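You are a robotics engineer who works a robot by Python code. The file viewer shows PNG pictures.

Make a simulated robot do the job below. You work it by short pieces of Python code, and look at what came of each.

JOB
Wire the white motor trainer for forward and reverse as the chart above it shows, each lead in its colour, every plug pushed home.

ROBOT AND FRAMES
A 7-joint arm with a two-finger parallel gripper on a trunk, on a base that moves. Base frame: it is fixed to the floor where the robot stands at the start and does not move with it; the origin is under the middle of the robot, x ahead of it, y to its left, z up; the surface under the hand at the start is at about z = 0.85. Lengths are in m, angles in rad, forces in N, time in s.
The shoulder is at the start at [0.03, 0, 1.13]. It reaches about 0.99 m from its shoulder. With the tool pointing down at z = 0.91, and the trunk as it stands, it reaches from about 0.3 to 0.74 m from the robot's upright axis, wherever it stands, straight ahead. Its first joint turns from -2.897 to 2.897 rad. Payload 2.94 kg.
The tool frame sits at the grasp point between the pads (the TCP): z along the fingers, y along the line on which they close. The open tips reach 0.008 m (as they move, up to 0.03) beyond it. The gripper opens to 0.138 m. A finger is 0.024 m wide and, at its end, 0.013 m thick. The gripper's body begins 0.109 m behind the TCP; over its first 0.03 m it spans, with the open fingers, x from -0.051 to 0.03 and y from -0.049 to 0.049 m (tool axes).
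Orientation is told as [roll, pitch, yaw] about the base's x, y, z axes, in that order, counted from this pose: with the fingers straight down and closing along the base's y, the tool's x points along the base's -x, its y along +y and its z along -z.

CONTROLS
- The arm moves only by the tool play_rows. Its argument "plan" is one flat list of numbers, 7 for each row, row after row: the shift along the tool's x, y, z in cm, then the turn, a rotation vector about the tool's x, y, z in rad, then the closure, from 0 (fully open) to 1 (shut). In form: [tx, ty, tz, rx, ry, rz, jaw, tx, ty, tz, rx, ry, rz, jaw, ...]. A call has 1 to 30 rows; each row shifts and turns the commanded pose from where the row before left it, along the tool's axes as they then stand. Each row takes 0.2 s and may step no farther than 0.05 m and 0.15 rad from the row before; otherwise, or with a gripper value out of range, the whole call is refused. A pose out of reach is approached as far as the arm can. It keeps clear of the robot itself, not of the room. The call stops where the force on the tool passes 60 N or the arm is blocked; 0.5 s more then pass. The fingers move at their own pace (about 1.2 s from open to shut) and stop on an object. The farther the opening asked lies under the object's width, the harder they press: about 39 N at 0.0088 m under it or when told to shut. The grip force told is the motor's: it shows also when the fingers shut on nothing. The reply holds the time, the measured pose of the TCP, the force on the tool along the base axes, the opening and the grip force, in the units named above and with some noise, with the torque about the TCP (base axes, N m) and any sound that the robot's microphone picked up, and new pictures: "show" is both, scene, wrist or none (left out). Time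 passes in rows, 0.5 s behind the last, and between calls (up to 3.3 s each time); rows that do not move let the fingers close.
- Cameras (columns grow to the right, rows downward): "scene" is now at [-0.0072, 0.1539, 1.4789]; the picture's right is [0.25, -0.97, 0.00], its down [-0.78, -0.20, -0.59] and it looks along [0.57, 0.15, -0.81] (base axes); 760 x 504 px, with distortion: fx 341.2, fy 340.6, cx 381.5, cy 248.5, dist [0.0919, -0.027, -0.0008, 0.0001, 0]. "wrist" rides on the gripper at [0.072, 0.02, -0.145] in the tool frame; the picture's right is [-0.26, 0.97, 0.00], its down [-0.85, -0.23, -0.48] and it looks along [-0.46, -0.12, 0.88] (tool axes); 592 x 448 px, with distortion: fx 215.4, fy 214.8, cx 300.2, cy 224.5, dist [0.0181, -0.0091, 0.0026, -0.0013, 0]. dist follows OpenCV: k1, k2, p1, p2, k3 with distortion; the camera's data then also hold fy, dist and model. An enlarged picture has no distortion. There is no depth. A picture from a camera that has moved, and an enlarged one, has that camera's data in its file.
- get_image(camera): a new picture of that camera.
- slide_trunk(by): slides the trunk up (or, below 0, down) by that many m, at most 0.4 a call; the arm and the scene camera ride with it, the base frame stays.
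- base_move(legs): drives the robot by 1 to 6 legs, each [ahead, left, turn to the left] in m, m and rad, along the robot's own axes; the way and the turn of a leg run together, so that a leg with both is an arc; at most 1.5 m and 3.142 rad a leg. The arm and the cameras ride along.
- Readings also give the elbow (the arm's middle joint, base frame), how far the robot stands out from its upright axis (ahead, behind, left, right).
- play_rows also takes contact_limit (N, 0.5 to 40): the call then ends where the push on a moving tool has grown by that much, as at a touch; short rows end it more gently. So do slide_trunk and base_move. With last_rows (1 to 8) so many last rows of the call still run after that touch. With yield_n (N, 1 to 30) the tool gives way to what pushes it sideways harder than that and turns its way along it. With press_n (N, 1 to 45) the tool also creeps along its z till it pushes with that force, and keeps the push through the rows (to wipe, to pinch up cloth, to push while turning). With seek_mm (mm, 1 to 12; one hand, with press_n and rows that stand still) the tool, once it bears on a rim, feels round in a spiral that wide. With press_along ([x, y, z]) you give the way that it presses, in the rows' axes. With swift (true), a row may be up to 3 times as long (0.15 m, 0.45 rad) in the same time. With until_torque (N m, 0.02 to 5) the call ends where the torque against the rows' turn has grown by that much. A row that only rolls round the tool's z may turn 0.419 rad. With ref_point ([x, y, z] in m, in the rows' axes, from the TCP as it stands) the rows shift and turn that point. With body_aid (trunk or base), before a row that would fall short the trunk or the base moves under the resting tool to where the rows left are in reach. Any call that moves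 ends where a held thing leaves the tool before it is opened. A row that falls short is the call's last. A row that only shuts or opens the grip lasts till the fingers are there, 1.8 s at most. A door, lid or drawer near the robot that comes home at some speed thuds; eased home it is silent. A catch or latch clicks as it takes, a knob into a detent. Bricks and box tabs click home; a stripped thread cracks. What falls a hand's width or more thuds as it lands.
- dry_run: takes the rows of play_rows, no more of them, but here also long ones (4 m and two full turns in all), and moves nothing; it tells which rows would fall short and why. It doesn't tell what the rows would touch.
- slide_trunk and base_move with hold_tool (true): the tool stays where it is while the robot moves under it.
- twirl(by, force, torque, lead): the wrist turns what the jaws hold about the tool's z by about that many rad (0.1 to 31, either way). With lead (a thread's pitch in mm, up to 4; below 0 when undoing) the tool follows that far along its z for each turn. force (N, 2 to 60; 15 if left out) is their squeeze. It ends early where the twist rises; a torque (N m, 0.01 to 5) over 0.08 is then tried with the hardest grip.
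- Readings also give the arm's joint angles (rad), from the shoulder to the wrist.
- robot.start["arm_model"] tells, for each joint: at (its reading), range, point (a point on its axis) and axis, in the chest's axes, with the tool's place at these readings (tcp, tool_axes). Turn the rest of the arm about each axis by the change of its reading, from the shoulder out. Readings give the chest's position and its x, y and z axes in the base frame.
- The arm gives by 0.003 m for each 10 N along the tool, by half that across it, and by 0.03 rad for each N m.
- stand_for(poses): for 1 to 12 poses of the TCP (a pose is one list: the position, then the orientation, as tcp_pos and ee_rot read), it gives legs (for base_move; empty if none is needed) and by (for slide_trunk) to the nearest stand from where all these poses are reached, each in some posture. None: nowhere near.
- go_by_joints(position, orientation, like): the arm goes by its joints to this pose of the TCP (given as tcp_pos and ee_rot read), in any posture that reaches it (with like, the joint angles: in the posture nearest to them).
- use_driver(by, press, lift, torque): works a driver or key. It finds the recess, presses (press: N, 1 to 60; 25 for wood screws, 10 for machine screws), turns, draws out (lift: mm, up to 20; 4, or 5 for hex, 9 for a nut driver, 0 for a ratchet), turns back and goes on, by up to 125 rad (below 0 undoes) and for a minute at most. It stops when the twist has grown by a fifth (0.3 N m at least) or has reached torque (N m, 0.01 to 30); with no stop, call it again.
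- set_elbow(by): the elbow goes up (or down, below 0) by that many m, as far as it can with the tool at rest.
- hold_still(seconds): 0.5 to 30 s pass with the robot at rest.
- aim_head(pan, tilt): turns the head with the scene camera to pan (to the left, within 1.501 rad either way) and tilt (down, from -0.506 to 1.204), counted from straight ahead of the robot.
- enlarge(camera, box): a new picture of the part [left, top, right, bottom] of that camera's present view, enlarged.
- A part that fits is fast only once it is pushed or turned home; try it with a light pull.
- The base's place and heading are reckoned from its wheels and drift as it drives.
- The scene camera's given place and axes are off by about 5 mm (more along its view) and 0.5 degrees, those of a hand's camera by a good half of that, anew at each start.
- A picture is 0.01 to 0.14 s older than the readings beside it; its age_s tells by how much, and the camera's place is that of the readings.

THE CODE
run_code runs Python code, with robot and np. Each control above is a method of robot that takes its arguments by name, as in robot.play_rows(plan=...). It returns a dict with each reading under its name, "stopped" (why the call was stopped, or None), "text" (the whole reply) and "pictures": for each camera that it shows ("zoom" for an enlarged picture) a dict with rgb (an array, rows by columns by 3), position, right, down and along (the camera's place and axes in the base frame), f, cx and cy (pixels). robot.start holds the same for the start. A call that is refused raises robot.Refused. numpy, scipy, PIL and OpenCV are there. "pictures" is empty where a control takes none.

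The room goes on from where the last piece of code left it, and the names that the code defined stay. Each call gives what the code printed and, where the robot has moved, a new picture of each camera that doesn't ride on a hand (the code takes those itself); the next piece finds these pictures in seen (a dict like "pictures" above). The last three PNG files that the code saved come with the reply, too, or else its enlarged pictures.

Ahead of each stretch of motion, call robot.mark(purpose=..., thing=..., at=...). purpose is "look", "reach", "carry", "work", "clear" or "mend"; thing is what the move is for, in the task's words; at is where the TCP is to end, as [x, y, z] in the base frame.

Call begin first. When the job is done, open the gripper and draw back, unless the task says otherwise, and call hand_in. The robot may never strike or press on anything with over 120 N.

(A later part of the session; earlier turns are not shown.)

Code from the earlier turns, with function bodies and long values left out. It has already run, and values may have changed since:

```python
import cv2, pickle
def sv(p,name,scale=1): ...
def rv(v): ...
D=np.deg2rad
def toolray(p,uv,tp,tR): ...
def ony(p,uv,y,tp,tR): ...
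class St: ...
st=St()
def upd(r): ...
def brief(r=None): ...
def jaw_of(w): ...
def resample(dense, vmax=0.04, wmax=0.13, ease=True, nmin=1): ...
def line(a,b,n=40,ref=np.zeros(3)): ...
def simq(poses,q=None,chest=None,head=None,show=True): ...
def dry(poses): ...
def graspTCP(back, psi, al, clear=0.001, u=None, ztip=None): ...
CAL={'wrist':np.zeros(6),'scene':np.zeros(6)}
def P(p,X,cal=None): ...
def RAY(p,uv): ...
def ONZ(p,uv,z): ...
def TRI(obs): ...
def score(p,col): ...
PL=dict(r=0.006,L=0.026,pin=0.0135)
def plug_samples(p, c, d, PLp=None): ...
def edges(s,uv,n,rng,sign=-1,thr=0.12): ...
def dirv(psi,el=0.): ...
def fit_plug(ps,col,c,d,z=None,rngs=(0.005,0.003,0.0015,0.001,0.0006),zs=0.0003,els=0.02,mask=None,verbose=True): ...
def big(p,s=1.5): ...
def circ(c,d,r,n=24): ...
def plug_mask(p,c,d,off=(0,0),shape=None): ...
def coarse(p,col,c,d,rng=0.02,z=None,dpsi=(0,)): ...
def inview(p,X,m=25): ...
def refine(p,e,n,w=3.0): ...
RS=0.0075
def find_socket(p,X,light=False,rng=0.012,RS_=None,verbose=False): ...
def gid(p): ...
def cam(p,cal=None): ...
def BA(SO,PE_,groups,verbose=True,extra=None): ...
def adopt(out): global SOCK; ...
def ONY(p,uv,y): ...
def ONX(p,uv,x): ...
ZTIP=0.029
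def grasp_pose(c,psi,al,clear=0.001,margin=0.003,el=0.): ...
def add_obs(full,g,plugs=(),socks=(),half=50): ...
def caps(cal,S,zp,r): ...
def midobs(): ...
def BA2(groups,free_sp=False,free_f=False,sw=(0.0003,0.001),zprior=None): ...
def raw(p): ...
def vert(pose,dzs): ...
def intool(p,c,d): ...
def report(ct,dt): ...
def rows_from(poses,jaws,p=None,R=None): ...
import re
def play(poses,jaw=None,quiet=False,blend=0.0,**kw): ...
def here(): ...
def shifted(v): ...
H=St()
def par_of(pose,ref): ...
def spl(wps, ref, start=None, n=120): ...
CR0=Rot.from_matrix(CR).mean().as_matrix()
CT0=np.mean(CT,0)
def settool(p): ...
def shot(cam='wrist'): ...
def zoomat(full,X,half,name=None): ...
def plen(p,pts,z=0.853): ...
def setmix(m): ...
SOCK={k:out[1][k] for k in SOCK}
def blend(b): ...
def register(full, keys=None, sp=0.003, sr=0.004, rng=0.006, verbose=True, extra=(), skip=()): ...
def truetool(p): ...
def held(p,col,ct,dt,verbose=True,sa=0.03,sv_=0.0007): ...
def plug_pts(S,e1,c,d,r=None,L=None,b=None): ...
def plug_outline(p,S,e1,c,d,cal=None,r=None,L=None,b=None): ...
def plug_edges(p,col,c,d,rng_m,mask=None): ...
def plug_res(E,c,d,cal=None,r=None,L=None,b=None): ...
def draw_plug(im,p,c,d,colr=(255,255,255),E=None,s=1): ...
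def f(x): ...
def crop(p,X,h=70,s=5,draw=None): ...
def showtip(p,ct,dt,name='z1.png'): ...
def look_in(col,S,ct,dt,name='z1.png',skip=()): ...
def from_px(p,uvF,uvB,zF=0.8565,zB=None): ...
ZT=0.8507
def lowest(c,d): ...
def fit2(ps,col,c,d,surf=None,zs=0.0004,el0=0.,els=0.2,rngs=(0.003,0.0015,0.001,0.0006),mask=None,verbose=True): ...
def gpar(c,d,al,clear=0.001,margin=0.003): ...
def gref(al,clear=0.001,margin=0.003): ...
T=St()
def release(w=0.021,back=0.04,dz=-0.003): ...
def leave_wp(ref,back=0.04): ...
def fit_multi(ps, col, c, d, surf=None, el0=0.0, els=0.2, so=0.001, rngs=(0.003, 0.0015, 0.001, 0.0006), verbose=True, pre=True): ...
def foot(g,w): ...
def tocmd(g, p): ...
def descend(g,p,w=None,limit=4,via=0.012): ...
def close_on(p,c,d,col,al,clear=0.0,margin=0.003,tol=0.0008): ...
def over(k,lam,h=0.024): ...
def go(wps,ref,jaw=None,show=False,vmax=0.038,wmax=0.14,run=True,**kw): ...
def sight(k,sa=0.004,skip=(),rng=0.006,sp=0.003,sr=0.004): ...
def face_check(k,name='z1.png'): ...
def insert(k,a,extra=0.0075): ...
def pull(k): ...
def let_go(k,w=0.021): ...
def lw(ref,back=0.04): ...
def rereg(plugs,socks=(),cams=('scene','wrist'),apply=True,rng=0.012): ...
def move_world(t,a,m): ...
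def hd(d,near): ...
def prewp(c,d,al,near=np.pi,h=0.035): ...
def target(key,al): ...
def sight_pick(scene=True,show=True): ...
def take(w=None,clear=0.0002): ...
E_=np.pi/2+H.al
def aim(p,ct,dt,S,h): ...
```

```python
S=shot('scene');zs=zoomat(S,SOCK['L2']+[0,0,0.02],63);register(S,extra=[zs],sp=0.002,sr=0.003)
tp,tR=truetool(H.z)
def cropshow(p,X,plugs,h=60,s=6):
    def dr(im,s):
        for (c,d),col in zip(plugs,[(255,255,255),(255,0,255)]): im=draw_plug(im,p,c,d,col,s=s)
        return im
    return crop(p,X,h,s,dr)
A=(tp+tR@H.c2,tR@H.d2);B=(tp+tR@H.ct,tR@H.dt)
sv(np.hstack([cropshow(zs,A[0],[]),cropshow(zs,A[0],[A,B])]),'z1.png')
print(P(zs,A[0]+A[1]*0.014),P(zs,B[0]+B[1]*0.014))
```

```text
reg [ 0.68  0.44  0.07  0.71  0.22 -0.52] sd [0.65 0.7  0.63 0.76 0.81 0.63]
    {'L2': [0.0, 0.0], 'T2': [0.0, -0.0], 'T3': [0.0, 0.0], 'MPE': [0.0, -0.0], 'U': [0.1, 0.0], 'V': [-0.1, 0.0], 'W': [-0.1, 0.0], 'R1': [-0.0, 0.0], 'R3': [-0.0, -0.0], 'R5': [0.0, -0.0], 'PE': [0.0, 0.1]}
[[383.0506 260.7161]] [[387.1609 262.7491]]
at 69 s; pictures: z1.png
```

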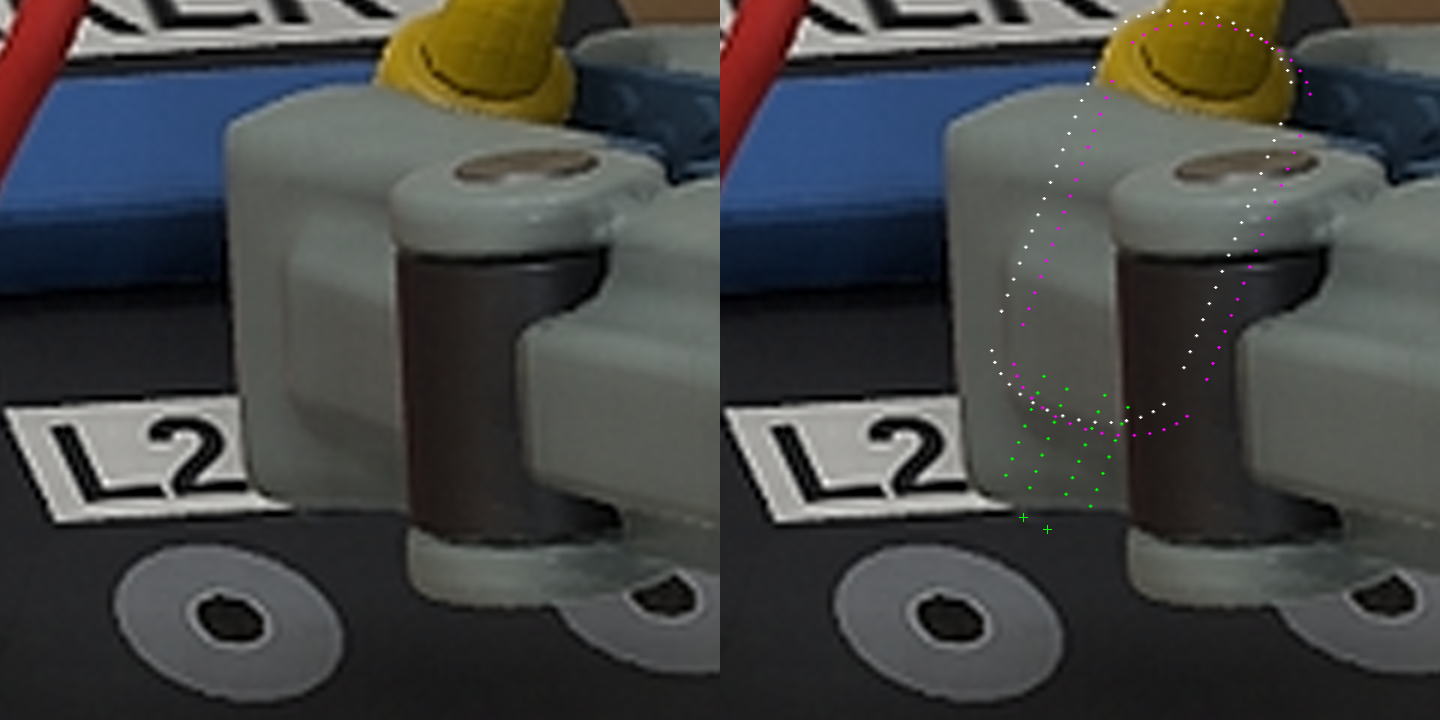

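```python
H.c2=0.75*H.c2+0.25*H.ct
a=aim(H.z,H.c2,H.d2,SOCK['L2'],0.002)
ok=insert('L2',a);print(ok)
if ok: print(pull('L2'))
```

```text
tip-socket [ 0.01 -2.61  9.52] tilt [ 0.009 -0.005  0.   ]
t 70.6 stop: None | p [0.5495, -0.009, 0.9377] rpy [0.014, -0.971, 0.245] F [1.1, -0.9, 3.5] M [0.0, -0.05, -0.03] w 0.012 gf 38.9 q [1.403, 0.888, 0.901, 2.117, -1.126, -0.232, 0.009]
   > joints allow a turn about the tool's z of: [5.934, -3.491]
   err [-1.7 -2.8 -1.8] [ 0.0009 -0.0021 -0.0053]
t 72.3 stop: None | p [0.5489, -0.0079, 0.9299] rpy [0.006, -0.989, 0.254] F [-2.8, -0.8, 17.0] M [0.1, -0.39, -0.01] w 0.012 gf 38.6 q [1.37, 0.899, 0.848, 2.114, -1.093, -0.288, -0.037]
   > joints allow a turn about the tool's z of: [5.934, -3.491]
   > heard: snap
   err [-3.1 -1.9  5.9] [ 0.0011 -0.0206 -0.0029]
held n 24 moved [-0.24  0.03  0.82] tool c [ 8.5085 -0.156  39.1584] alpha 55.3 dy 0.000 | axis over C1 3.3 face past C2 2.9
face-socket [ 1.19  0.53 -0.55]
True
t 73.2 stop: None | p [0.5502, -0.0078, 0.931] rpy [0.012, -0.965, 0.247] F [2.4, -1.9, -4.1] M [-0.07, -0.01, -0.05] w 0.012 gf 38.2 q [1.377, 0.885, 0.869, 2.115, -1.1, -0.251, -0.012]
   > mean force: [2.6, -1.18, -3.43]
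   > joints allow a turn about the tool's z of: [5.934, -3.491]
   err [-1.8 -1.8 -3.7] [-0.0016  0.0034 -0.0049]
held n 24 moved [-0.24 -0.01  0.85] tool c [ 8.5004 -0.1941 39.186 ] alpha 55.3 dy -0.001 | axis over C1 3.3 face past C2 2.9
face-socket [ 0.73  0.42 -0.57]
(np.True_, [2.4, -1.9, -4.1])
at 73 s; pictures: scene, z1.png
```

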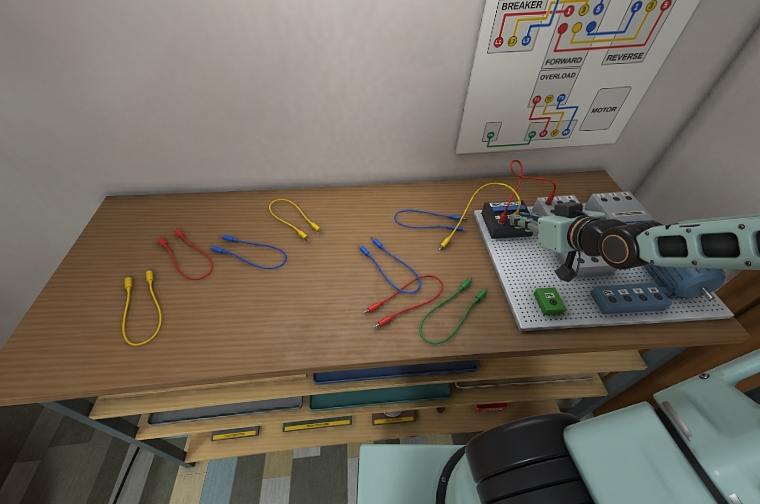

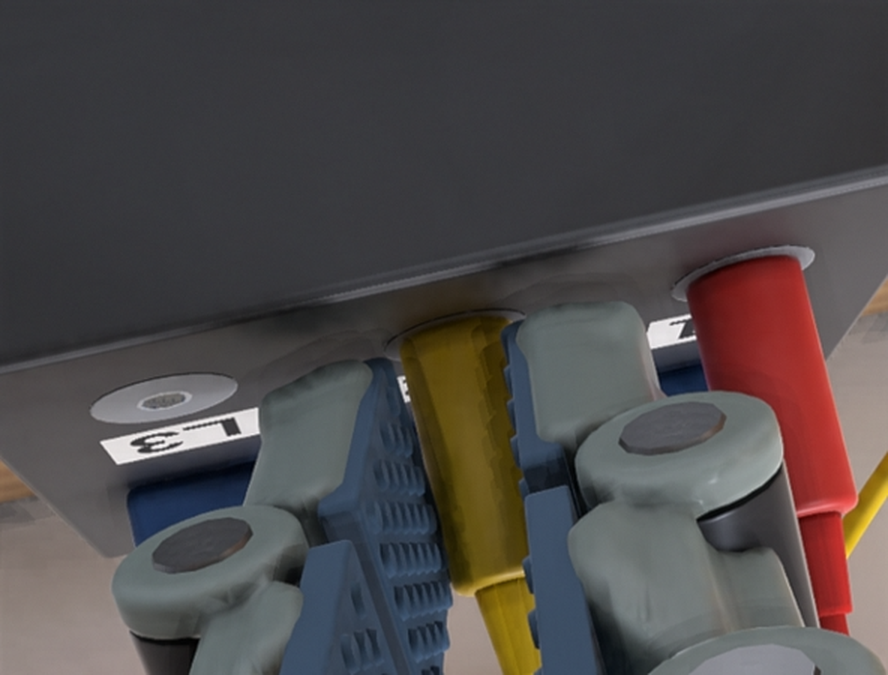

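```python
def find_free(col,guess,psi,surf=None,rng=0.03,els=(0,-0.15,-0.3,-0.45),cams=('wrist','scene'),dpsi=np.arange(-0.6,0.61,0.15),Wfull=None):
    surf=ZT if surf is None else surf;ps=[];best=None
    for cm in cams:
        F=Wfull if (cm=='wrist' and Wfull is not None) else shot(cm)
        g0=np.array([guess[0],guess[1],surf+0.008]) if best is None else best[1]
        if not inview(F,g0,8):print(cm,'out of view');continue
        z=zoomat(F,g0,63 if cm=='scene' else 55)
        if 'g' in F:z['g']=F['g']
        if best is None:
            for el in els:
                d=dirv(psi,el);c=np.array([guess[0],guess[1],0.]);c[2]=surf-lowest(c,d)
                c2,d2,sc=coarse(z,col,c,d,rng,c[2],dpsi)
                if best is None or sc>best[0]:best=(sc,c2,d2)
            print(cm,'coarse',round(float(best[0]),2),best[1],best[2])
            if best[0]>0.6:ps.append(z)
            else:best=None
        else:
            c2,d2,sc=coarse(z,col,best[1],best[2],0.012);print(cm,'coarse',round(float(sc),2))
            if sc>0.5:ps.append(z)
    c,d=fit_multi(ps,col,best[1],best[2],surf,els=0.5);c,d=fit_multi(ps,col,c,d,surf,els=0.5)
    sv(np.hstack([cropshow(p,c-d*0.01,[(coarse(p,col,c,d,0.004)[0],d)],150,2) for p in ps]),'z1.png')
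    T.c,T.d,T.col,T.surf,T.flat=c,d,col,surf,False;T.views=ps;return c,d
S=shot('scene');g0=ONZ(S,(441,247),0.858);print(g0)
c,d=find_free('y',g0,D(135),cams=('scene','wrist'),Wfull=H.W)
```

```text
[0.5318 0.1714 0.858 ]
scene coarse 0.72 [0.5329 0.1692 0.8576] [-0.6367  0.6367 -0.435 ]
wrist coarse 0.62
plug [0.5345 0.1679 0.8564] psi 139.0 el -13.8 low 0.8507 [(48, 0.14), (46, 0.37)] off [[0.3, 0.9, -0.1], [-0.3, -0.9, 0.3]]
plug [0.5345 0.1679 0.8564] psi 139.0 el -13.8 low 0.8507 [(48, 0.14), (46, 0.37)] off [[0.3, 0.9, -0.1], [-0.3, -0.9, 0.3]]
at 73 s; pictures: z1.png
```

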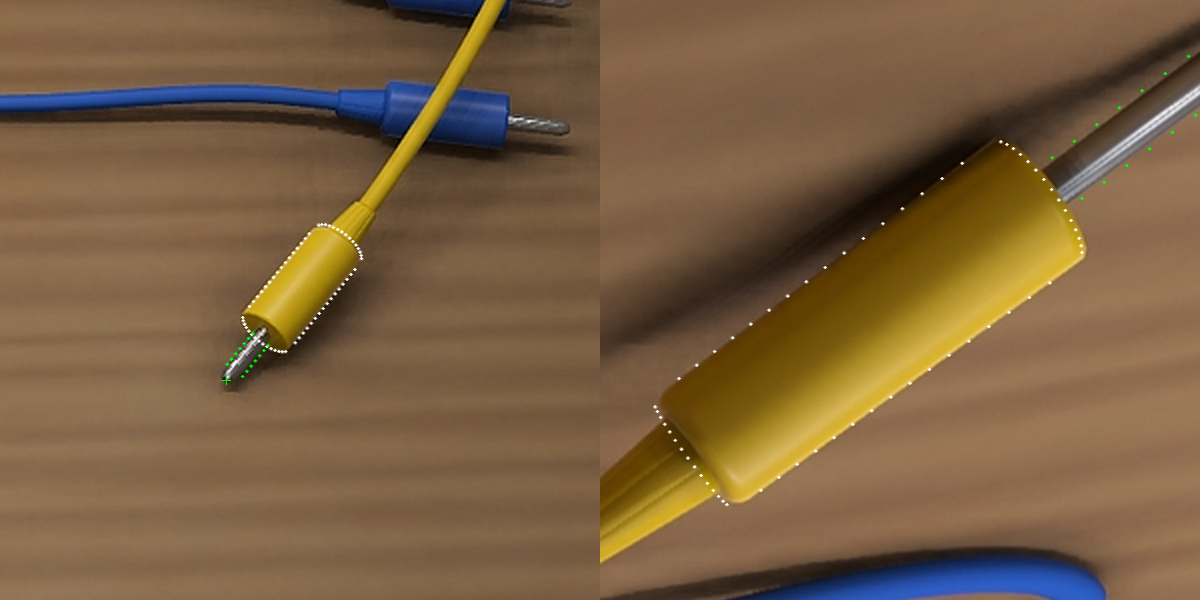

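```python
let_go('L2',0.0175)
T.al=D(42);ref=gref(T.al,0.0003)
robot.mark(purpose='reach',thing='second plug of the yellow lead for FORWARD 3',at=list(gpar(T.c,T.d,T.al)[0]))
r=go([lw(ref,0.045),[0.49,0.06,1.0,D(178),D(112)],[0.505,0.16,0.98,D(148),D(68)],prewp(T.c,T.d,T.al)],ref,show=True,run=False)
path=r
if st.r['stopped'] is None:
    n=len(path);r=play(path,[st.jaw]*3+[jaw_of(0.022)]*(n-3))
```

```text
rows 17
[ 1.48  0.89  0.95  2.15 -1.16 -0.21  0.  ] e0.0000 elb [ 0.07 -0.11  1.34] wr [ 0.318 -0.071  1.097]
[ 1.69  0.6   1.31  2.28 -0.85  0.14  0.07] e0.0000 elb [ 0.02 -0.03  1.42] wr [ 0.304 -0.009  1.215]
[ 1.33  0.36  1.21  2.07 -0.49  0.62  0.19] e0.0000 elb [0.08 0.05 1.46] wr [0.385 0.068 1.293]
[ 0.77  0.5   0.84  1.71 -0.42  1.1   0.46] e0.0000 elb [0.17 0.07 1.43] wr [0.493 0.112 1.307]
[ 0.5   0.75  0.61  1.33 -0.24  1.46  0.61] e0.0000 elb [0.25 0.07 1.38] wr [0.591 0.106 1.278]
[ 0.39  1.09  0.45  0.95 -0.07  1.64  0.64] e0.0000 elb [0.33 0.07 1.27] wr [0.662 0.055 1.166]
[0.35 1.13 0.36 0.89 0.   1.65 0.61] e0.0000 elb [0.34 0.08 1.25] wr [0.67  0.049 1.146]
dry: every row is in reach
t 78.1 stop: None | p [0.5519, 0.1496, 0.9191] rpy [-0.003, 0.6, -0.717] F [0.2, 0.3, 0.7] M [0.0, -0.01, 0.01] w 0.0215 gf 0.1 q [0.543, 1.264, 0.909, 0.902, -0.449, 1.698, 0.834]
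   > joints allow a turn about the tool's z of: [2.443, -4.014]
   err [-2.2 -0.2 -2.4] [-0.0004  0.0033 -0.0003]
at 78 s; pictures: scene
```

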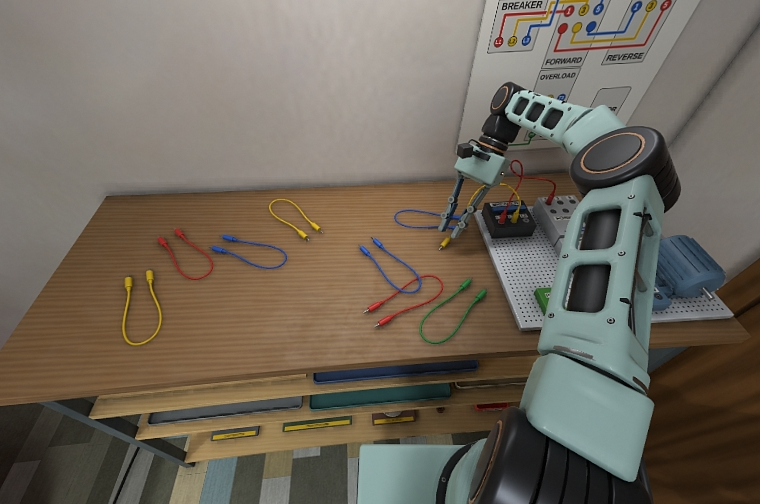

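```python
sight_pick()
```

```text
coarse [1.2 1.1 0. ] 0.71
plug [0.5349 0.1683 0.8564] psi 138.7 el -13.9 low 0.8507 [(48, 0.15), (46, 0.39), (48, 0.1), (35, 0.15)] off [[0.1, 0.5, -0.2], [-0.4, -1.1, 0.3], [-0.0, 0.4, -0.1], [0.4, 0.2, -0.2]]
at 78 s; pictures: z1.png, w.png
```

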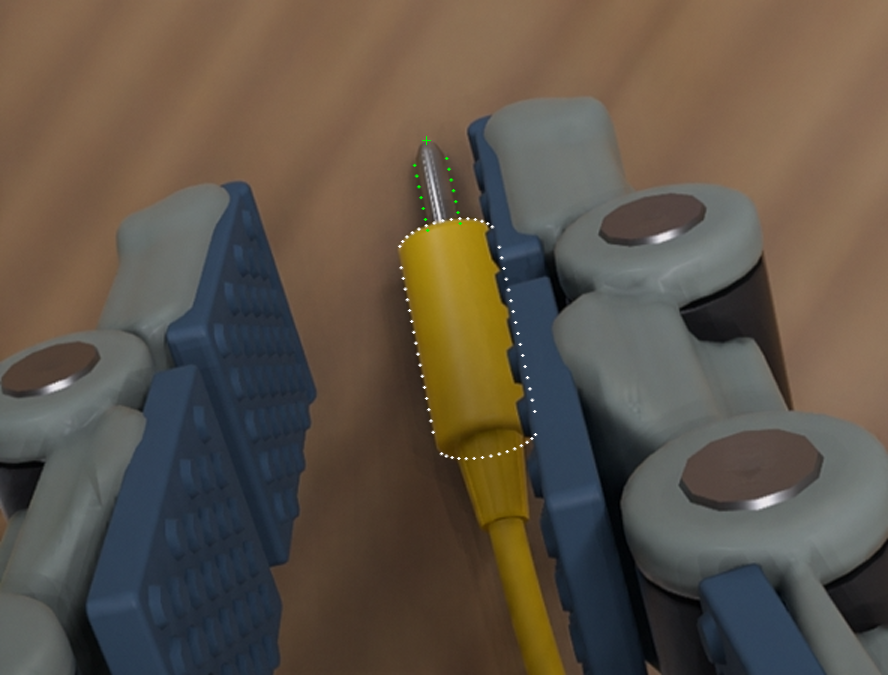

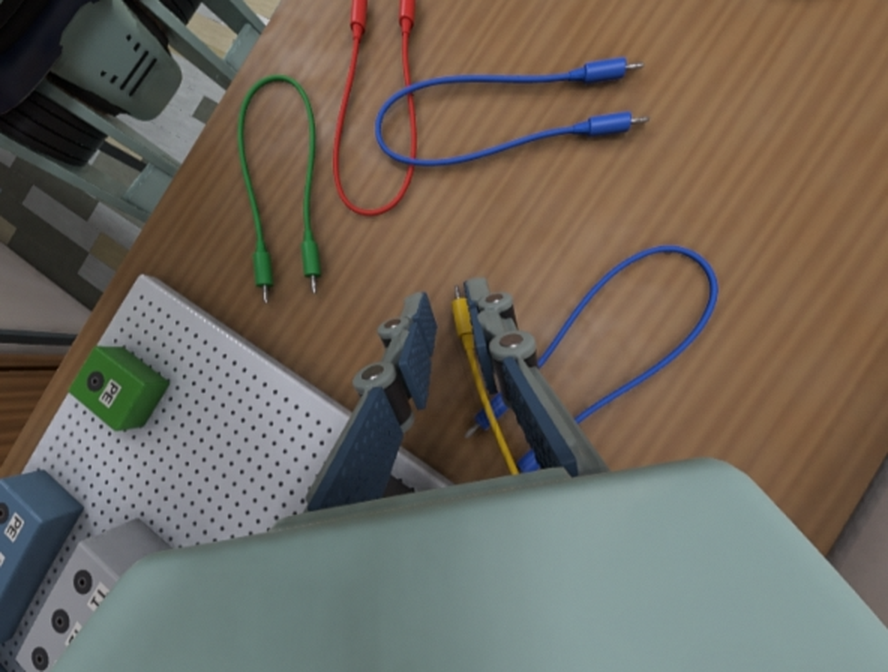

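```python
def vof(ct,dt):
    n=np.cross([0,1,0],dt);n/=np.linalg.norm(n);return (ct-np.array([-0.012,0,ZTIP]))@n,n
def slide_to(ct,dt,v):
    # moves the in-hand estimate along the camera's ray till the axis lies v over the pad corner
    o=CT0+CR0@CAL['wrist'][:3];u=ct-o;v0,n=vof(ct,dt);return ct+u*(v-v0)/(u@n)
def meanpose(p):
    return (p['tp']+np.array(st.r['tcp_pos']))/2
def take(w=None,clear=0.0002):
    descend(T.g,T.za,w)
    W=shot();zb=zoomat(W,T.c1-T.d1*0.008,50);c,d,sc=coarse(zb,T.col,T.c1,T.d1,0.006)
    dz=zb['tp'][2]-meanpose(zb)[2]
    c2,d2=fit2([zb],T.col,c,d,T.surf+dz,zs=0.0003,el0=T.d1[2],els=0.002);ct,dt=intool(zb,c2,d2);report(ct,dt);T.zb=zb
    e=ct-gref(T.al,clear)
    if np.linalg.norm(e)>0.005 or sc<0.55 or abs(dt[1])>0.15: print('NOT CLOSING',sc);sv(draw_plug(big(zb,2),zb,c2,d2,s=2),'z1.png');return False
    al=np.arctan2(dt[0],dt[2]);z=close_on(zb,c2,d2,T.col,al,clear,tol=0.0012)
    # height of the resting plug against the hand's height
    dz=z['tp'][2]-meanpose(z)[2];cw=z['tp']+z['tR']@H.ct;dw=z['tR']@H.dt;v1=vof(H.ct,H.dt)[0];v2=v1-(lowest(cw,dw)-dz-T.surf)
    v=0.4*v1+0.6*v2
    if T.flat: v=min(v,0.0063)
    print('v by size %.1f by height %.1f -> %.1f'%(v1*1e3,v2*1e3,v*1e3));H.ct=slide_to(H.ct,H.dt,v);return True
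print(take())
S=shot('scene');zs=zoomat(S,st.p+st.R@H.ct,63,'z2.png')
```

```text
t 80.2 stop: None | p [0.5549, 0.1515, 0.8857] rpy [0.005, 0.592, -0.713] F [0.1, 0.4, 0.5] M [0.05, 0.0, 0.01] w 0.0215 gf 0.1 q [0.527, 1.312, 0.883, 0.885, -0.461, 1.653, 0.812]
   > joints allow a turn about the tool's z of: [2.443, -4.014]
   err [-1.4  0.4 -2.3] [-0.0005 -0.0024  0.0033]
plug [0.5352 0.1688 0.8565] psi 138.9 el -13.9 low 0.8508 [(48, 0.15)]
tool c [ 6.1457 -1.6384 39.5777] alpha 42.0 dy 0.001 | axis over C1 6.4 face past C2 3.9
trim [-1.9 -0.5  0.3]
t 81.0 stop: None | p [0.5534, 0.1511, 0.8859] rpy [0.005, 0.592, -0.713] F [-0.4, -0.5, 1.0] M [0.02, 0.04, -0.02] w 0.0122 gf 38.7 q [0.545, 1.319, 0.92, 0.901, -0.492, 1.655, 0.827]
   > joints allow a turn about the tool's z of: [2.443, -4.014]
   err [-1.   0.5 -2.4] [-0.0005 -0.0024  0.0033]
held n 24 moved [ 0.08  0.19 -1.09] tool c [ 5.1545  0.1915 38.1859] alpha 42.0 dy 0.010 | axis over C1 6.6 face past C2 2.2
held n 24 moved [ 0.08  0.03 -0.2 ] tool c [ 5.2347  0.2218 37.9905] alpha 42.0 dy 0.009 | axis over C1 6.8 face past C2 2.2
v by size 6.8 by height 4.8 -> 5.6
True
at 81 s; pictures: scene, z1.png, z2.png
```

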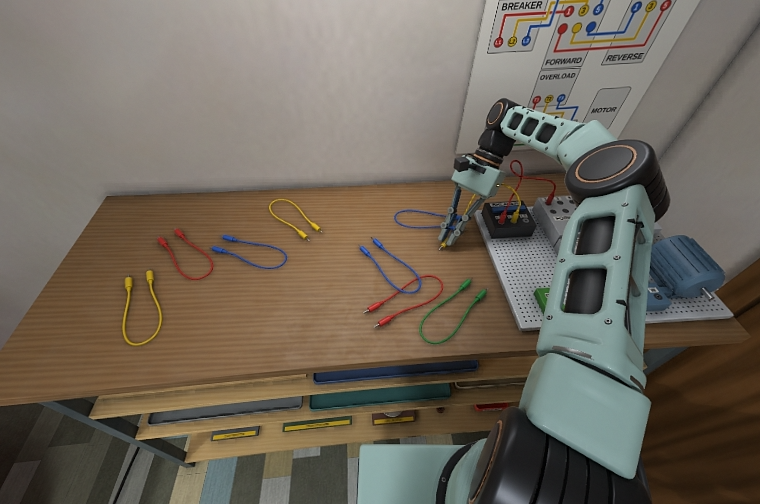

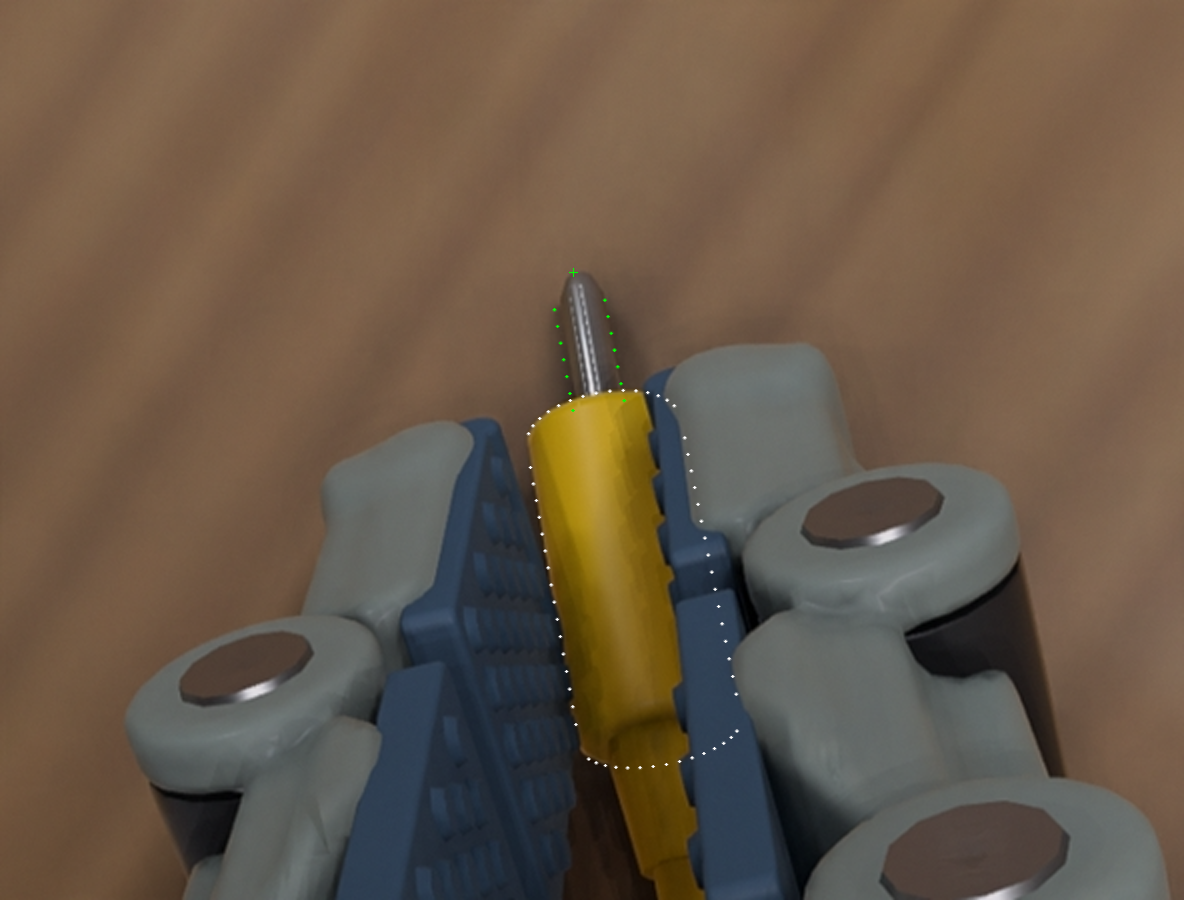

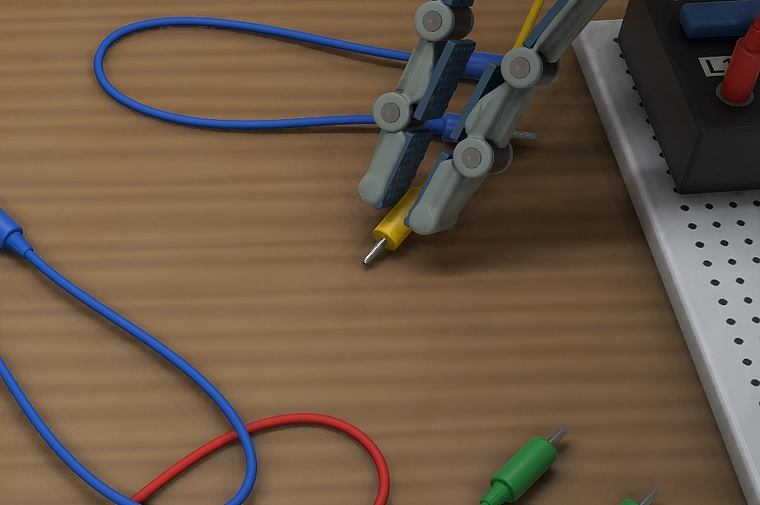

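```python
blend(0.5)
robot.mark(purpose='carry',thing='yellow lead to FORWARD 3',at=list(SOCK['F3a']+[-0.02,0,0.05]))
E_=np.pi/2+H.al
r=go([[0.525,0.16,0.93,D(146),D(68)],[0.48,0.05,1.0,D(175),D(112)],[0.52,-0.08,0.995,D(191),D(129)],[0.612,-0.131,0.965,D(195),E_],over('F3a',195)],H.ct,show=True)
```

```text
rows 18
[ 0.51  1.2   0.76  0.97 -0.35  1.6   0.77] e0.0000 elb [0.32 0.03 1.24] wr [0.661 0.06  1.14 ]
[ 0.56  0.77  0.7   1.41 -0.36  1.33  0.66] e0.0000 elb [0.25 0.06 1.37] wr [0.581 0.112 1.255]
[ 0.72  0.38  0.68  1.84 -0.33  0.91  0.39] e0.0000 elb [0.15 0.09 1.45] wr [0.461 0.111 1.297]
[ 1.13  0.17  0.78  2.15  0.05  0.45 -0.38] e0.0000 elb [0.07 0.12 1.48] wr [0.352 0.037 1.283]
[ 1.54  0.52  0.99  2.    0.2   0.39 -1.06] e0.0000 elb [ 0.05 -0.01  1.43] wr [ 0.328 -0.103  1.243]
[ 1.34  0.82  0.88  1.62  0.04  0.5  -1.08] e0.0000 elb [ 0.1  -0.08  1.36] wr [ 0.403 -0.181  1.206]
[ 1.24  0.94  0.84  1.53 -0.04  0.46 -1.03] e0.0000 elb [ 0.13 -0.1   1.33] wr [ 0.436 -0.182  1.167]
dry: every row is in reach
t 85.1 stop: None | p [0.6111, -0.135, 0.9667] rpy [0.001, -0.731, 0.262] F [0.0, -0.5, -0.5] M [0.0, 0.03, 0.0] w 0.0122 gf 39.0 q [1.431, 1.251, 1.319, 1.525, -0.953, 0.649, -0.412]
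   > joints allow a turn about the tool's z of: [4.712, -2.793]
   err [-1.  -0.1  1.7] [0.0001 0.0027 0.0009]
at 85 s; pictures: scene
```

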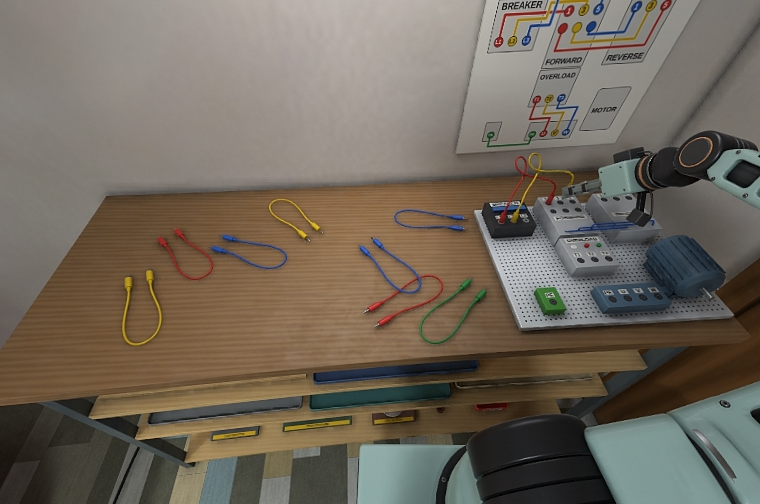

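```python
def sight(k,sa=0.004,skip=(),rng=0.006,sp=0.003,sr=0.004,wv=0.35):
    W=shot();z=zoomat(W,st.p+st.R@(H.ct+H.dt*0.006),50);register(W,extra=[z],skip=skip,rng=rng,sp=sp,sr=sr)
    c2,H.d2=held(z,H.col,H.ct,H.dt,sa=sa,sv_=0.001);v0=vof(H.ct,H.dt)[0];v1=vof(c2,H.d2)[0];H.c2=slide_to(c2,H.d2,v0+wv*(v1-v0))
    print('v grasp %.1f now %.1f; sideways slip %.2f'%(v0*1e3,v1*1e3,np.linalg.norm(slide_to(c2,H.d2,v0)-H.ct)*1e3))
    a=aim(z,H.c2,H.d2,SOCK[k],0.002)
    tp,tR=truetool(z);im=draw_plug(big(z,1.5),z,tp+tR@H.c2,tR@H.d2,s=1.5)
    for kk in SOCK:
        if inview(z,SOCK[kk],0):
            for uv in P(z,circ(SOCK[kk],np.array([0,0,1.]),RS,20)): cv2.circle(im,tuple(np.round((uv+0.5)*1.5-0.5).astype(int).tolist()),1,(0,255,255) if kk==k else (255,0,255),-1)
    sv(im,'z1.png');sv(W,'w.png',1.5);H.W=W;H.z=z;return a
a=sight('F3a')
```

```text
reg [-0.45 -1.19 -1.49 -1.18 -0.13 -0.23] sd [0.18 0.41 0.15 2.21 0.8  0.45]
    {'L3': [-0.1, -0.2], 'F3a': [-0.1, 0.1], 'F5a': [-0.2, 0.1], 'F1b': [0.3, 0.1], 'F3b': [0.1, 0.2], 'F5b': [-0.3, -0.1], 'R1': [0.3, 0.0], 'R3': [0.1, 0.1], 'R5': [-0.1, -0.2]}
held n 23 moved [-0.1   0.22  0.44] tool c [ 4.6759  0.3043 39.7195] alpha 42.0 dy 0.019 | axis over C1 5.2 face past C2 3.1
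v grasp 5.6 now 5.2; sideways slip 0.26
tip-socket [-1.14  0.13 10.34] tilt [-0.005 -0.003 -0.   ]
at 86 s; pictures: z1.png, w.png
```

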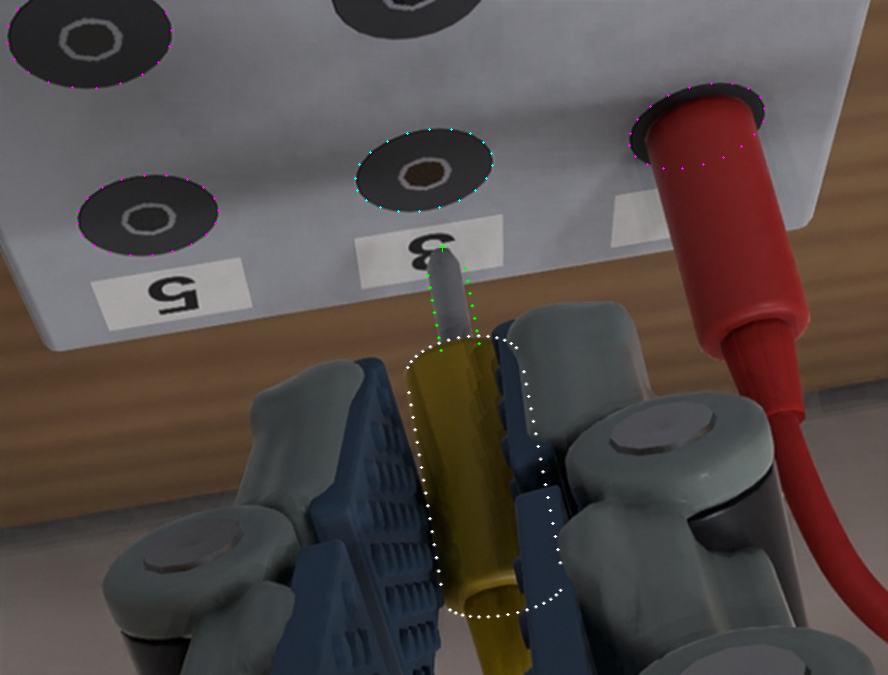

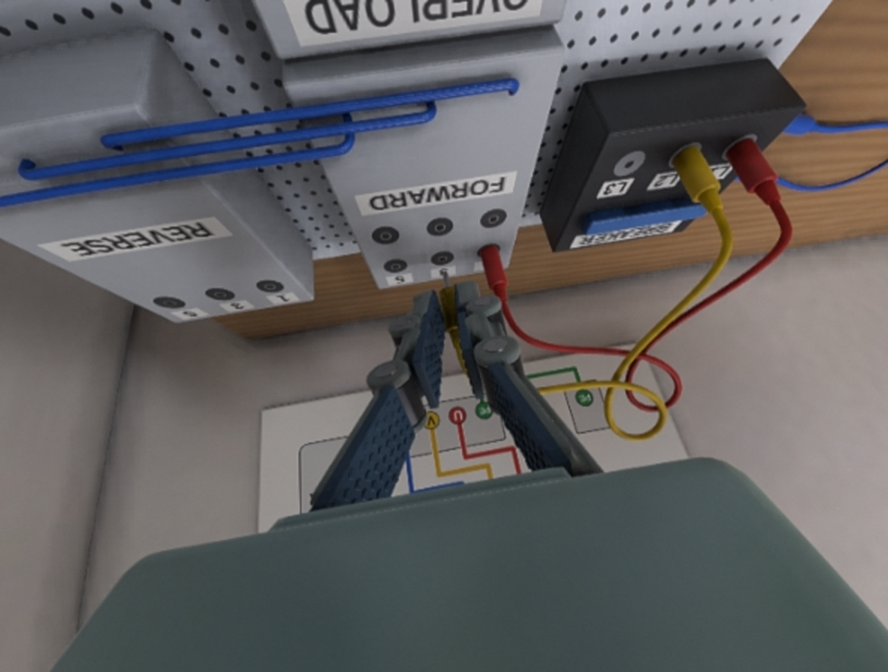

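```python
print(st.r['elbow'])
ok=insert('F3a',a);print(ok)
if ok: print(pull('F3a'))
```

```text
[0.0939, -0.1535, 1.2349]
t 87.1 stop: None | p [0.6123, -0.1355, 0.9493] rpy [-0.009, -0.739, 0.27] F [-1.4, 1.8, 2.3] M [0.08, -0.04, 0.09] w 0.0122 gf 39.3 q [1.428, 1.265, 1.293, 1.538, -0.97, 0.611, -0.414]
   > joints allow a turn about the tool's z of: [4.712, -2.618]
   err [-0.8 -0.7  0.6] [-0.0001 -0.0044  0.0022]
t 88.8 stop: None | p [0.6123, -0.1345, 0.9399] rpy [-0.011, -0.747, 0.272] F [-5.0, 0.9, 11.9] M [0.14, -0.17, 0.04] w 0.0122 gf 39.2 q [1.429, 1.293, 1.292, 1.539, -0.997, 0.597, -0.412]
   > joints allow a turn about the tool's z of: [4.887, -2.618]
   > heard: snap
   err [-1.5  0.1  6.7] [ 0.0006 -0.0125  0.0028]
held n 21 moved [ 0.2  -0.19  0.11] tool c [ 4.9649  0.1413 39.5792] alpha 42.0 dy 0.013 | axis over C1 5.5 face past C2 3.1
face-socket [ 0.73  0.23 -0.21]
True
t 89.7 stop: None | p [0.6127, -0.1345, 0.9402] rpy [-0.007, -0.739, 0.271] F [-1.5, 1.6, 1.1] M [0.04, -0.05, 0.05] w 0.0122 gf 38.9 q [1.426, 1.286, 1.292, 1.536, -0.991, 0.607, -0.41]
   > mean force: [-1.65, 2.07, 0.82]
   > joints allow a turn about the tool's z of: [4.712, -2.618]
   err [-1.1  0.1 -1.3] [ 0.0014 -0.004   0.0045]
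held n 21 moved [ 0.2  -0.14  0.12] tool c [ 4.9596  0.1864 39.5939] alpha 42.0 dy 0.015 | axis over C1 5.5 face past C2 3.2
face-socket [ 0.7   0.27 -0.23]
(np.True_, [-1.5, 1.6, 1.1])
at 90 s; pictures: scene, z1.png
```

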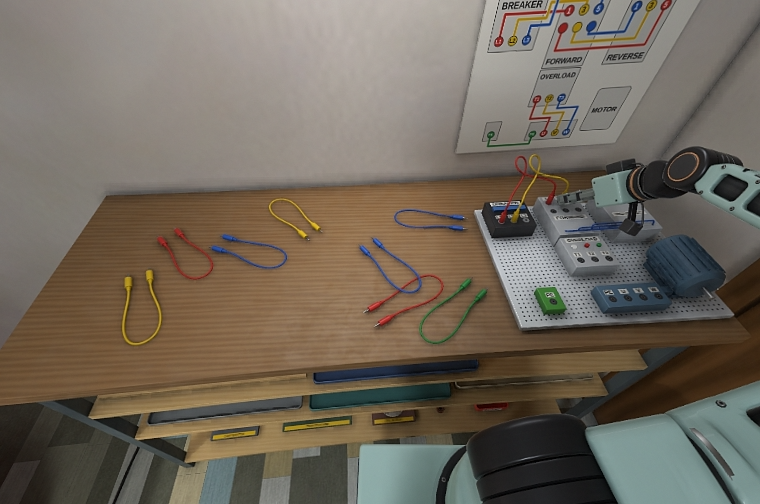

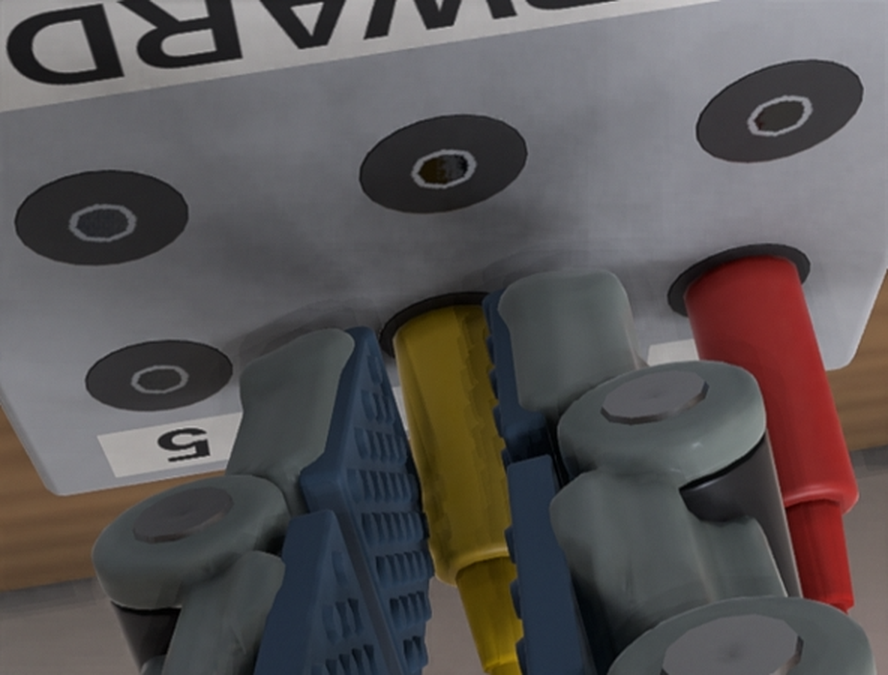

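```python
def meanF(r):
    m=re.search(r'mean force: \[([^\]]*)\]',r['text']);return np.array([float(x) for x in m.group(1).split(',')]) if m else np.array(r['ft_force'])
def pull(k,first=True):
    b=here()
    if first:
        up=max(H.F[2],0)*0.0005+0.0032;a=(b[0]+np.array([0,0,up]),b[1]);r=play([(b[0]+np.array([0,0,up*0.6]),b[1]),a,a,a])
    if not first or meanF(r)[2]>-1.5:
        a=shifted([0,0,0.0022]);r=play([a,a,a])
    e=face_check(k);return e[2]<0.9,meanF(r)
res=pull('F3a',False);print(res)
if res[0]:
    let_go('F3a',0.0175)
    ref=target('Ba2',45)
    robot.mark(purpose='reach',thing='first plug of the blue lead for L3',at=list(gpar(T.c,T.d,T.al)[0]))
    path=go([lw(ref,0.05),[0.53,-0.09,1.03,D(203),D(115)],[0.52,0.06,1.05,D(232),D(80)],[0.58,0.125,0.96,D(257),D(50)],prewp(T.c,T.d,T.al,D(260))],ref,show=True,run=False)
```

```text
t 90.4 stop: None | p [0.6127, -0.1345, 0.9403] rpy [-0.007, -0.733, 0.269] F [0.2, 3.3, -3.4] M [0.06, 0.03, 0.08] w 0.0122 gf 39.2 q [1.426, 1.283, 1.292, 1.536, -0.99, 0.611, -0.408]
   > mean force: [-0.92, 2.18, -3.99]
   > joints allow a turn about the tool's z of: [4.712, -2.618]
   err [-1.1  0.1 -3.4] [-0.0002  0.0018  0.0025]
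held n 21 moved [ 0.17 -0.14  0.07] tool c [ 4.9372  0.1883 39.5473] alpha 42.0 dy 0.016 | axis over C1 5.5 face past C2 3.1
face-socket [ 0.57  0.24 -0.16]
(np.True_, array([-0.92,  2.18, -3.99]))
rows 19
[ 1.44  1.19  1.22  1.56 -0.82  0.57 -0.5 ] e0.0000 elb [ 0.09 -0.15  1.25] wr [ 0.425 -0.186  1.157]
[ 1.55  0.93  1.29  1.64 -0.6   0.77 -0.59] e0.0000 elb [ 0.05 -0.11  1.34] wr [ 0.39  -0.171  1.264]
[ 1.27  0.72  1.16  1.51 -0.51  1.14 -0.63] e0.0000 elb [ 0.12 -0.04  1.39] wr [ 0.461 -0.084  1.342]
[ 0.86  0.65  0.97  1.41 -0.57  1.4  -0.67] e0.0000 elb [0.19 0.02 1.4 ] wr [0.535 0.049 1.36 ]
[ 0.44  0.71  0.77  1.3  -0.72  1.58 -0.71] e0.0000 elb [0.25 0.09 1.39] wr [0.586 0.187 1.327]
[ 0.07  0.92  0.53  1.17 -0.94  1.63 -0.77] e0.0000 elb [0.32 0.18 1.32] wr [0.623 0.314 1.215]
[-0.06  1.08  0.34  1.11 -0.99  1.52 -0.77] e0.0000 elb [0.34 0.21 1.27] wr [0.634 0.33  1.108]
[-0.1   1.07  0.25  1.11 -0.92  1.49 -0.8 ] e0.0000 elb [0.34 0.22 1.27] wr [0.634 0.33  1.108]
dry: every row is in reach
at 91 s; pictures: scene, z1.png
```

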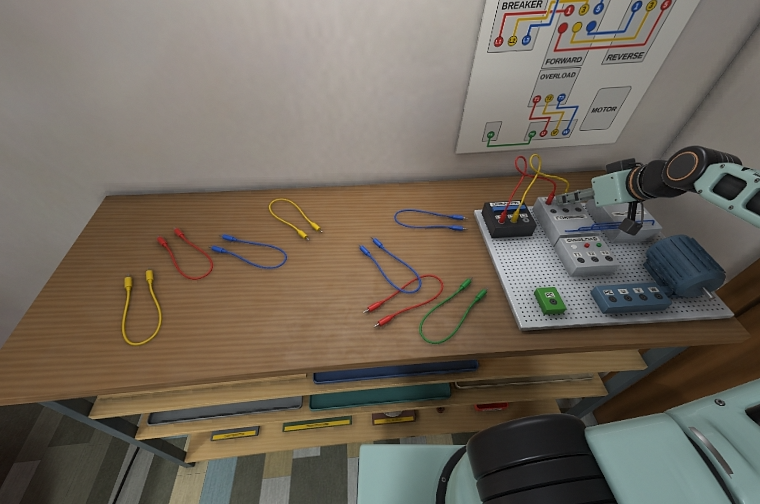

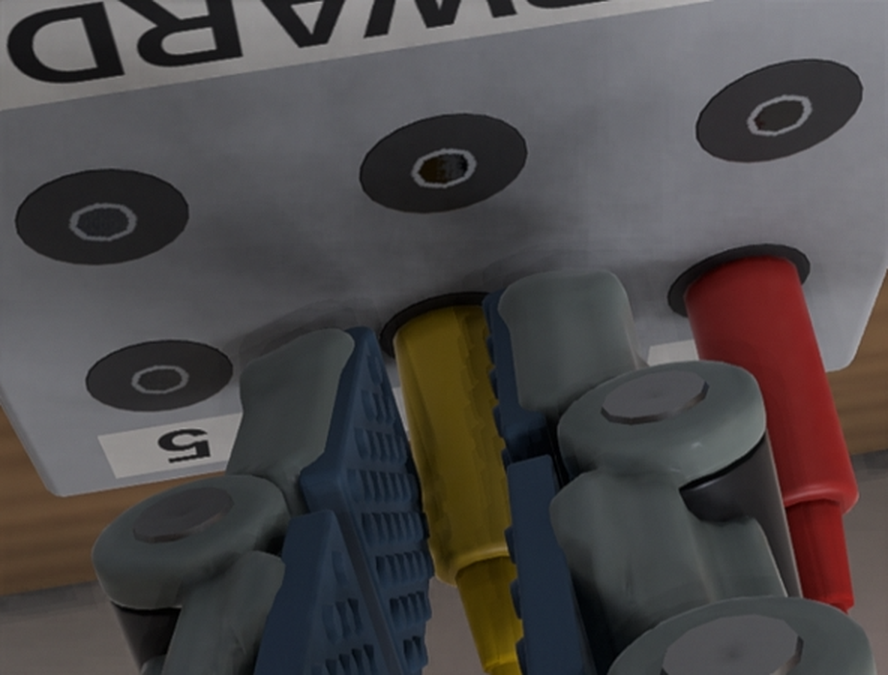

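```python
def widen(path,w=0.022,k=3): return [st.jaw]*k+[jaw_of(w)]*(len(path)-k)
r=play(path,widen(path))
```

```text
t 95.5 stop: None | p [0.6016, 0.1401, 0.9137] rpy [0.003, 0.781, 1.399] F [0.7, 0.7, 0.0] M [0.0, -0.02, -0.03] w 0.0213 gf 0.1 q [0.14, 1.197, 0.771, 1.115, -1.325, 1.716, -0.686]
   > joints allow a turn about the tool's z of: [3.84, -2.269]
   err [ 0.1 -0.6 -1.3] [ 0.0031  0.0016 -0.0024]
at 95 s; pictures: scene
```

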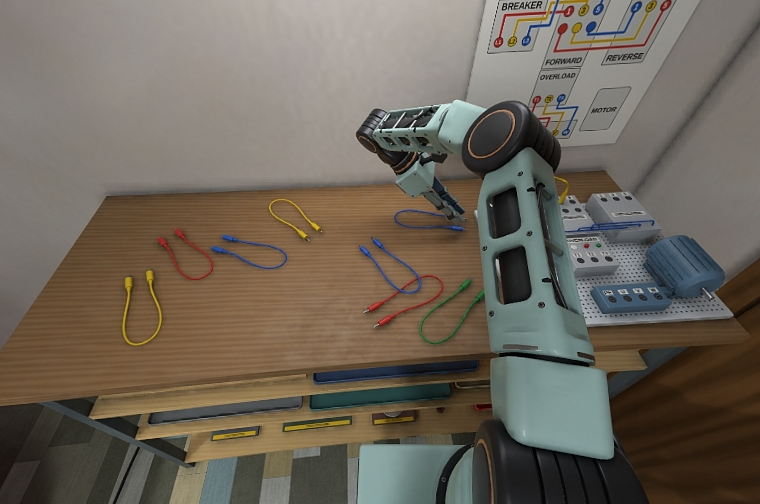

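```python
sight_pick()
```

```text
coarse [ 1.1 -0.1  0. ] 0.9
plug [0.5963 0.1092 0.8567] psi -99.7 el -0.3 low 0.8507 [(48, 0.18), (48, 0.41)] off [[-0.7, 0.1, -0.3], [0.7, -0.1, 0.7]]
at 95 s; pictures: z1.png, w.png
```

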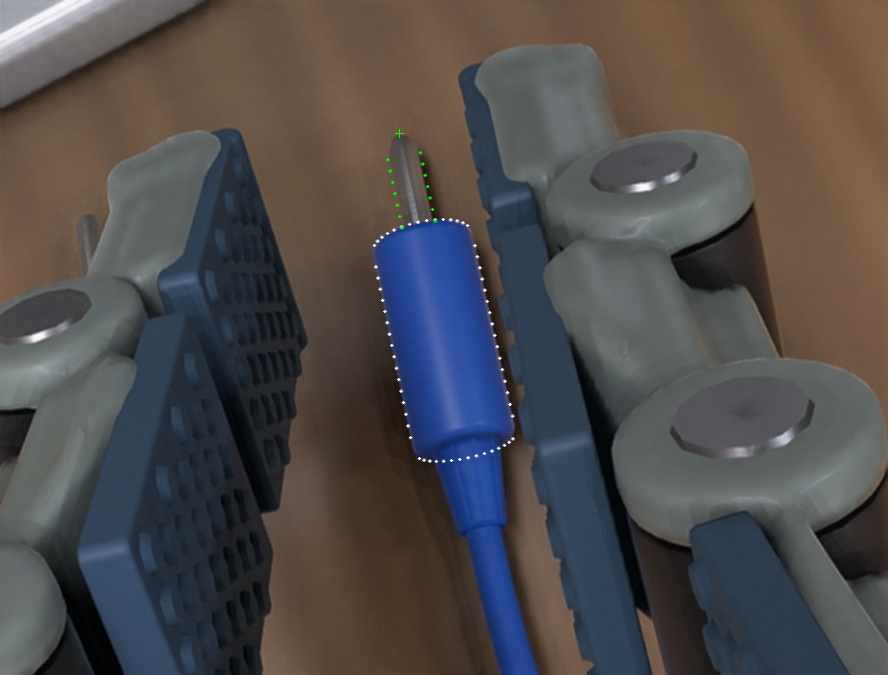

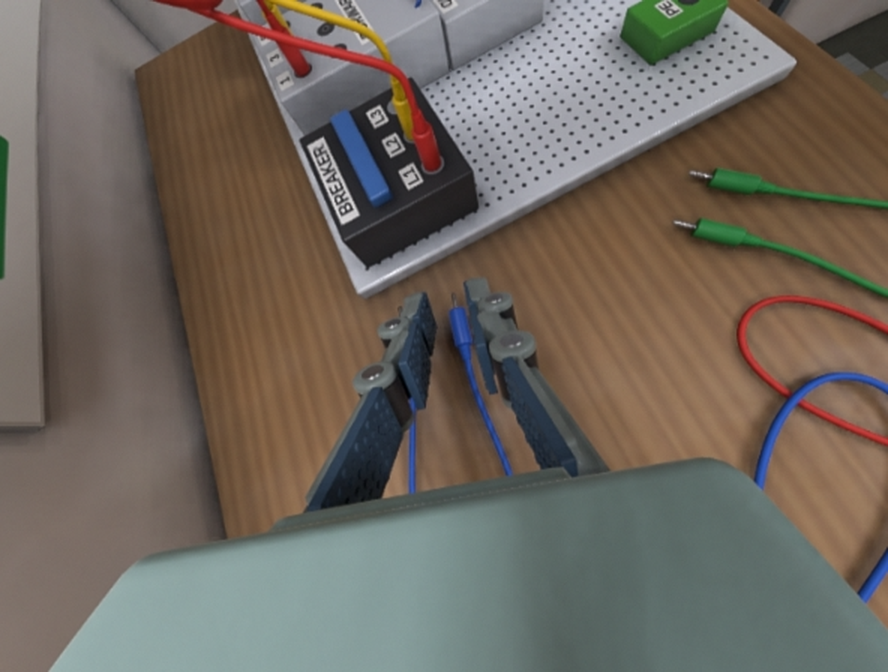

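```python
print(take())
```

```text
t 97.6 stop: None | p [0.601, 0.1437, 0.8813] rpy [0.002, 0.779, 1.4] F [-0.7, 0.3, 0.4] M [0.02, -0.01, -0.02] w 0.0213 gf 0.1 q [0.12, 1.246, 0.745, 1.096, -1.33, 1.681, -0.663]
   > joints allow a turn about the tool's z of: [3.665, -2.269]
   err [-1.   1.3 -0.7] [ 0.0034  0.0027 -0.0023]
plug [0.5974 0.1098 0.8573] psi -99.7 el -0.3 low 0.8513 [(48, 0.21)]
tool c [ 6.2901 -0.4297 42.0233] alpha 45.0 dy -0.003 | axis over C1 3.7 face past C2 5.2
trim [ 0.1 -2.2 -1.5]
t 98.4 stop: None | p [0.6013, 0.1414, 0.8804] rpy [0.002, 0.779, 1.4] F [-0.1, -0.4, -0.5] M [0.0, 0.0, 0.01] w 0.0117 gf 38.6 q [0.124, 1.248, 0.744, 1.098, -1.332, 1.676, -0.661]
   > joints allow a turn about the tool's z of: [3.665, -2.269]
   err [-0.7  1.2 -0.1] [ 0.0034  0.0027 -0.0023]
held n 22 moved [ 0.85  0.12 -1.89] tool c [ 6.6648  0.116  37.5574] alpha 45.1 dy 0.004 | axis over C1 7.1 face past C2 2.3
held n 22 moved [ 0.12  0.04 -0.32] tool c [ 6.7883  0.1585 37.2349] alpha 45.1 dy 0.003 | axis over C1 7.4 face past C2 2.1
v by size 7.4 by height 5.2 -> 6.1
True
at 98 s; pictures: scene, z1.png
```

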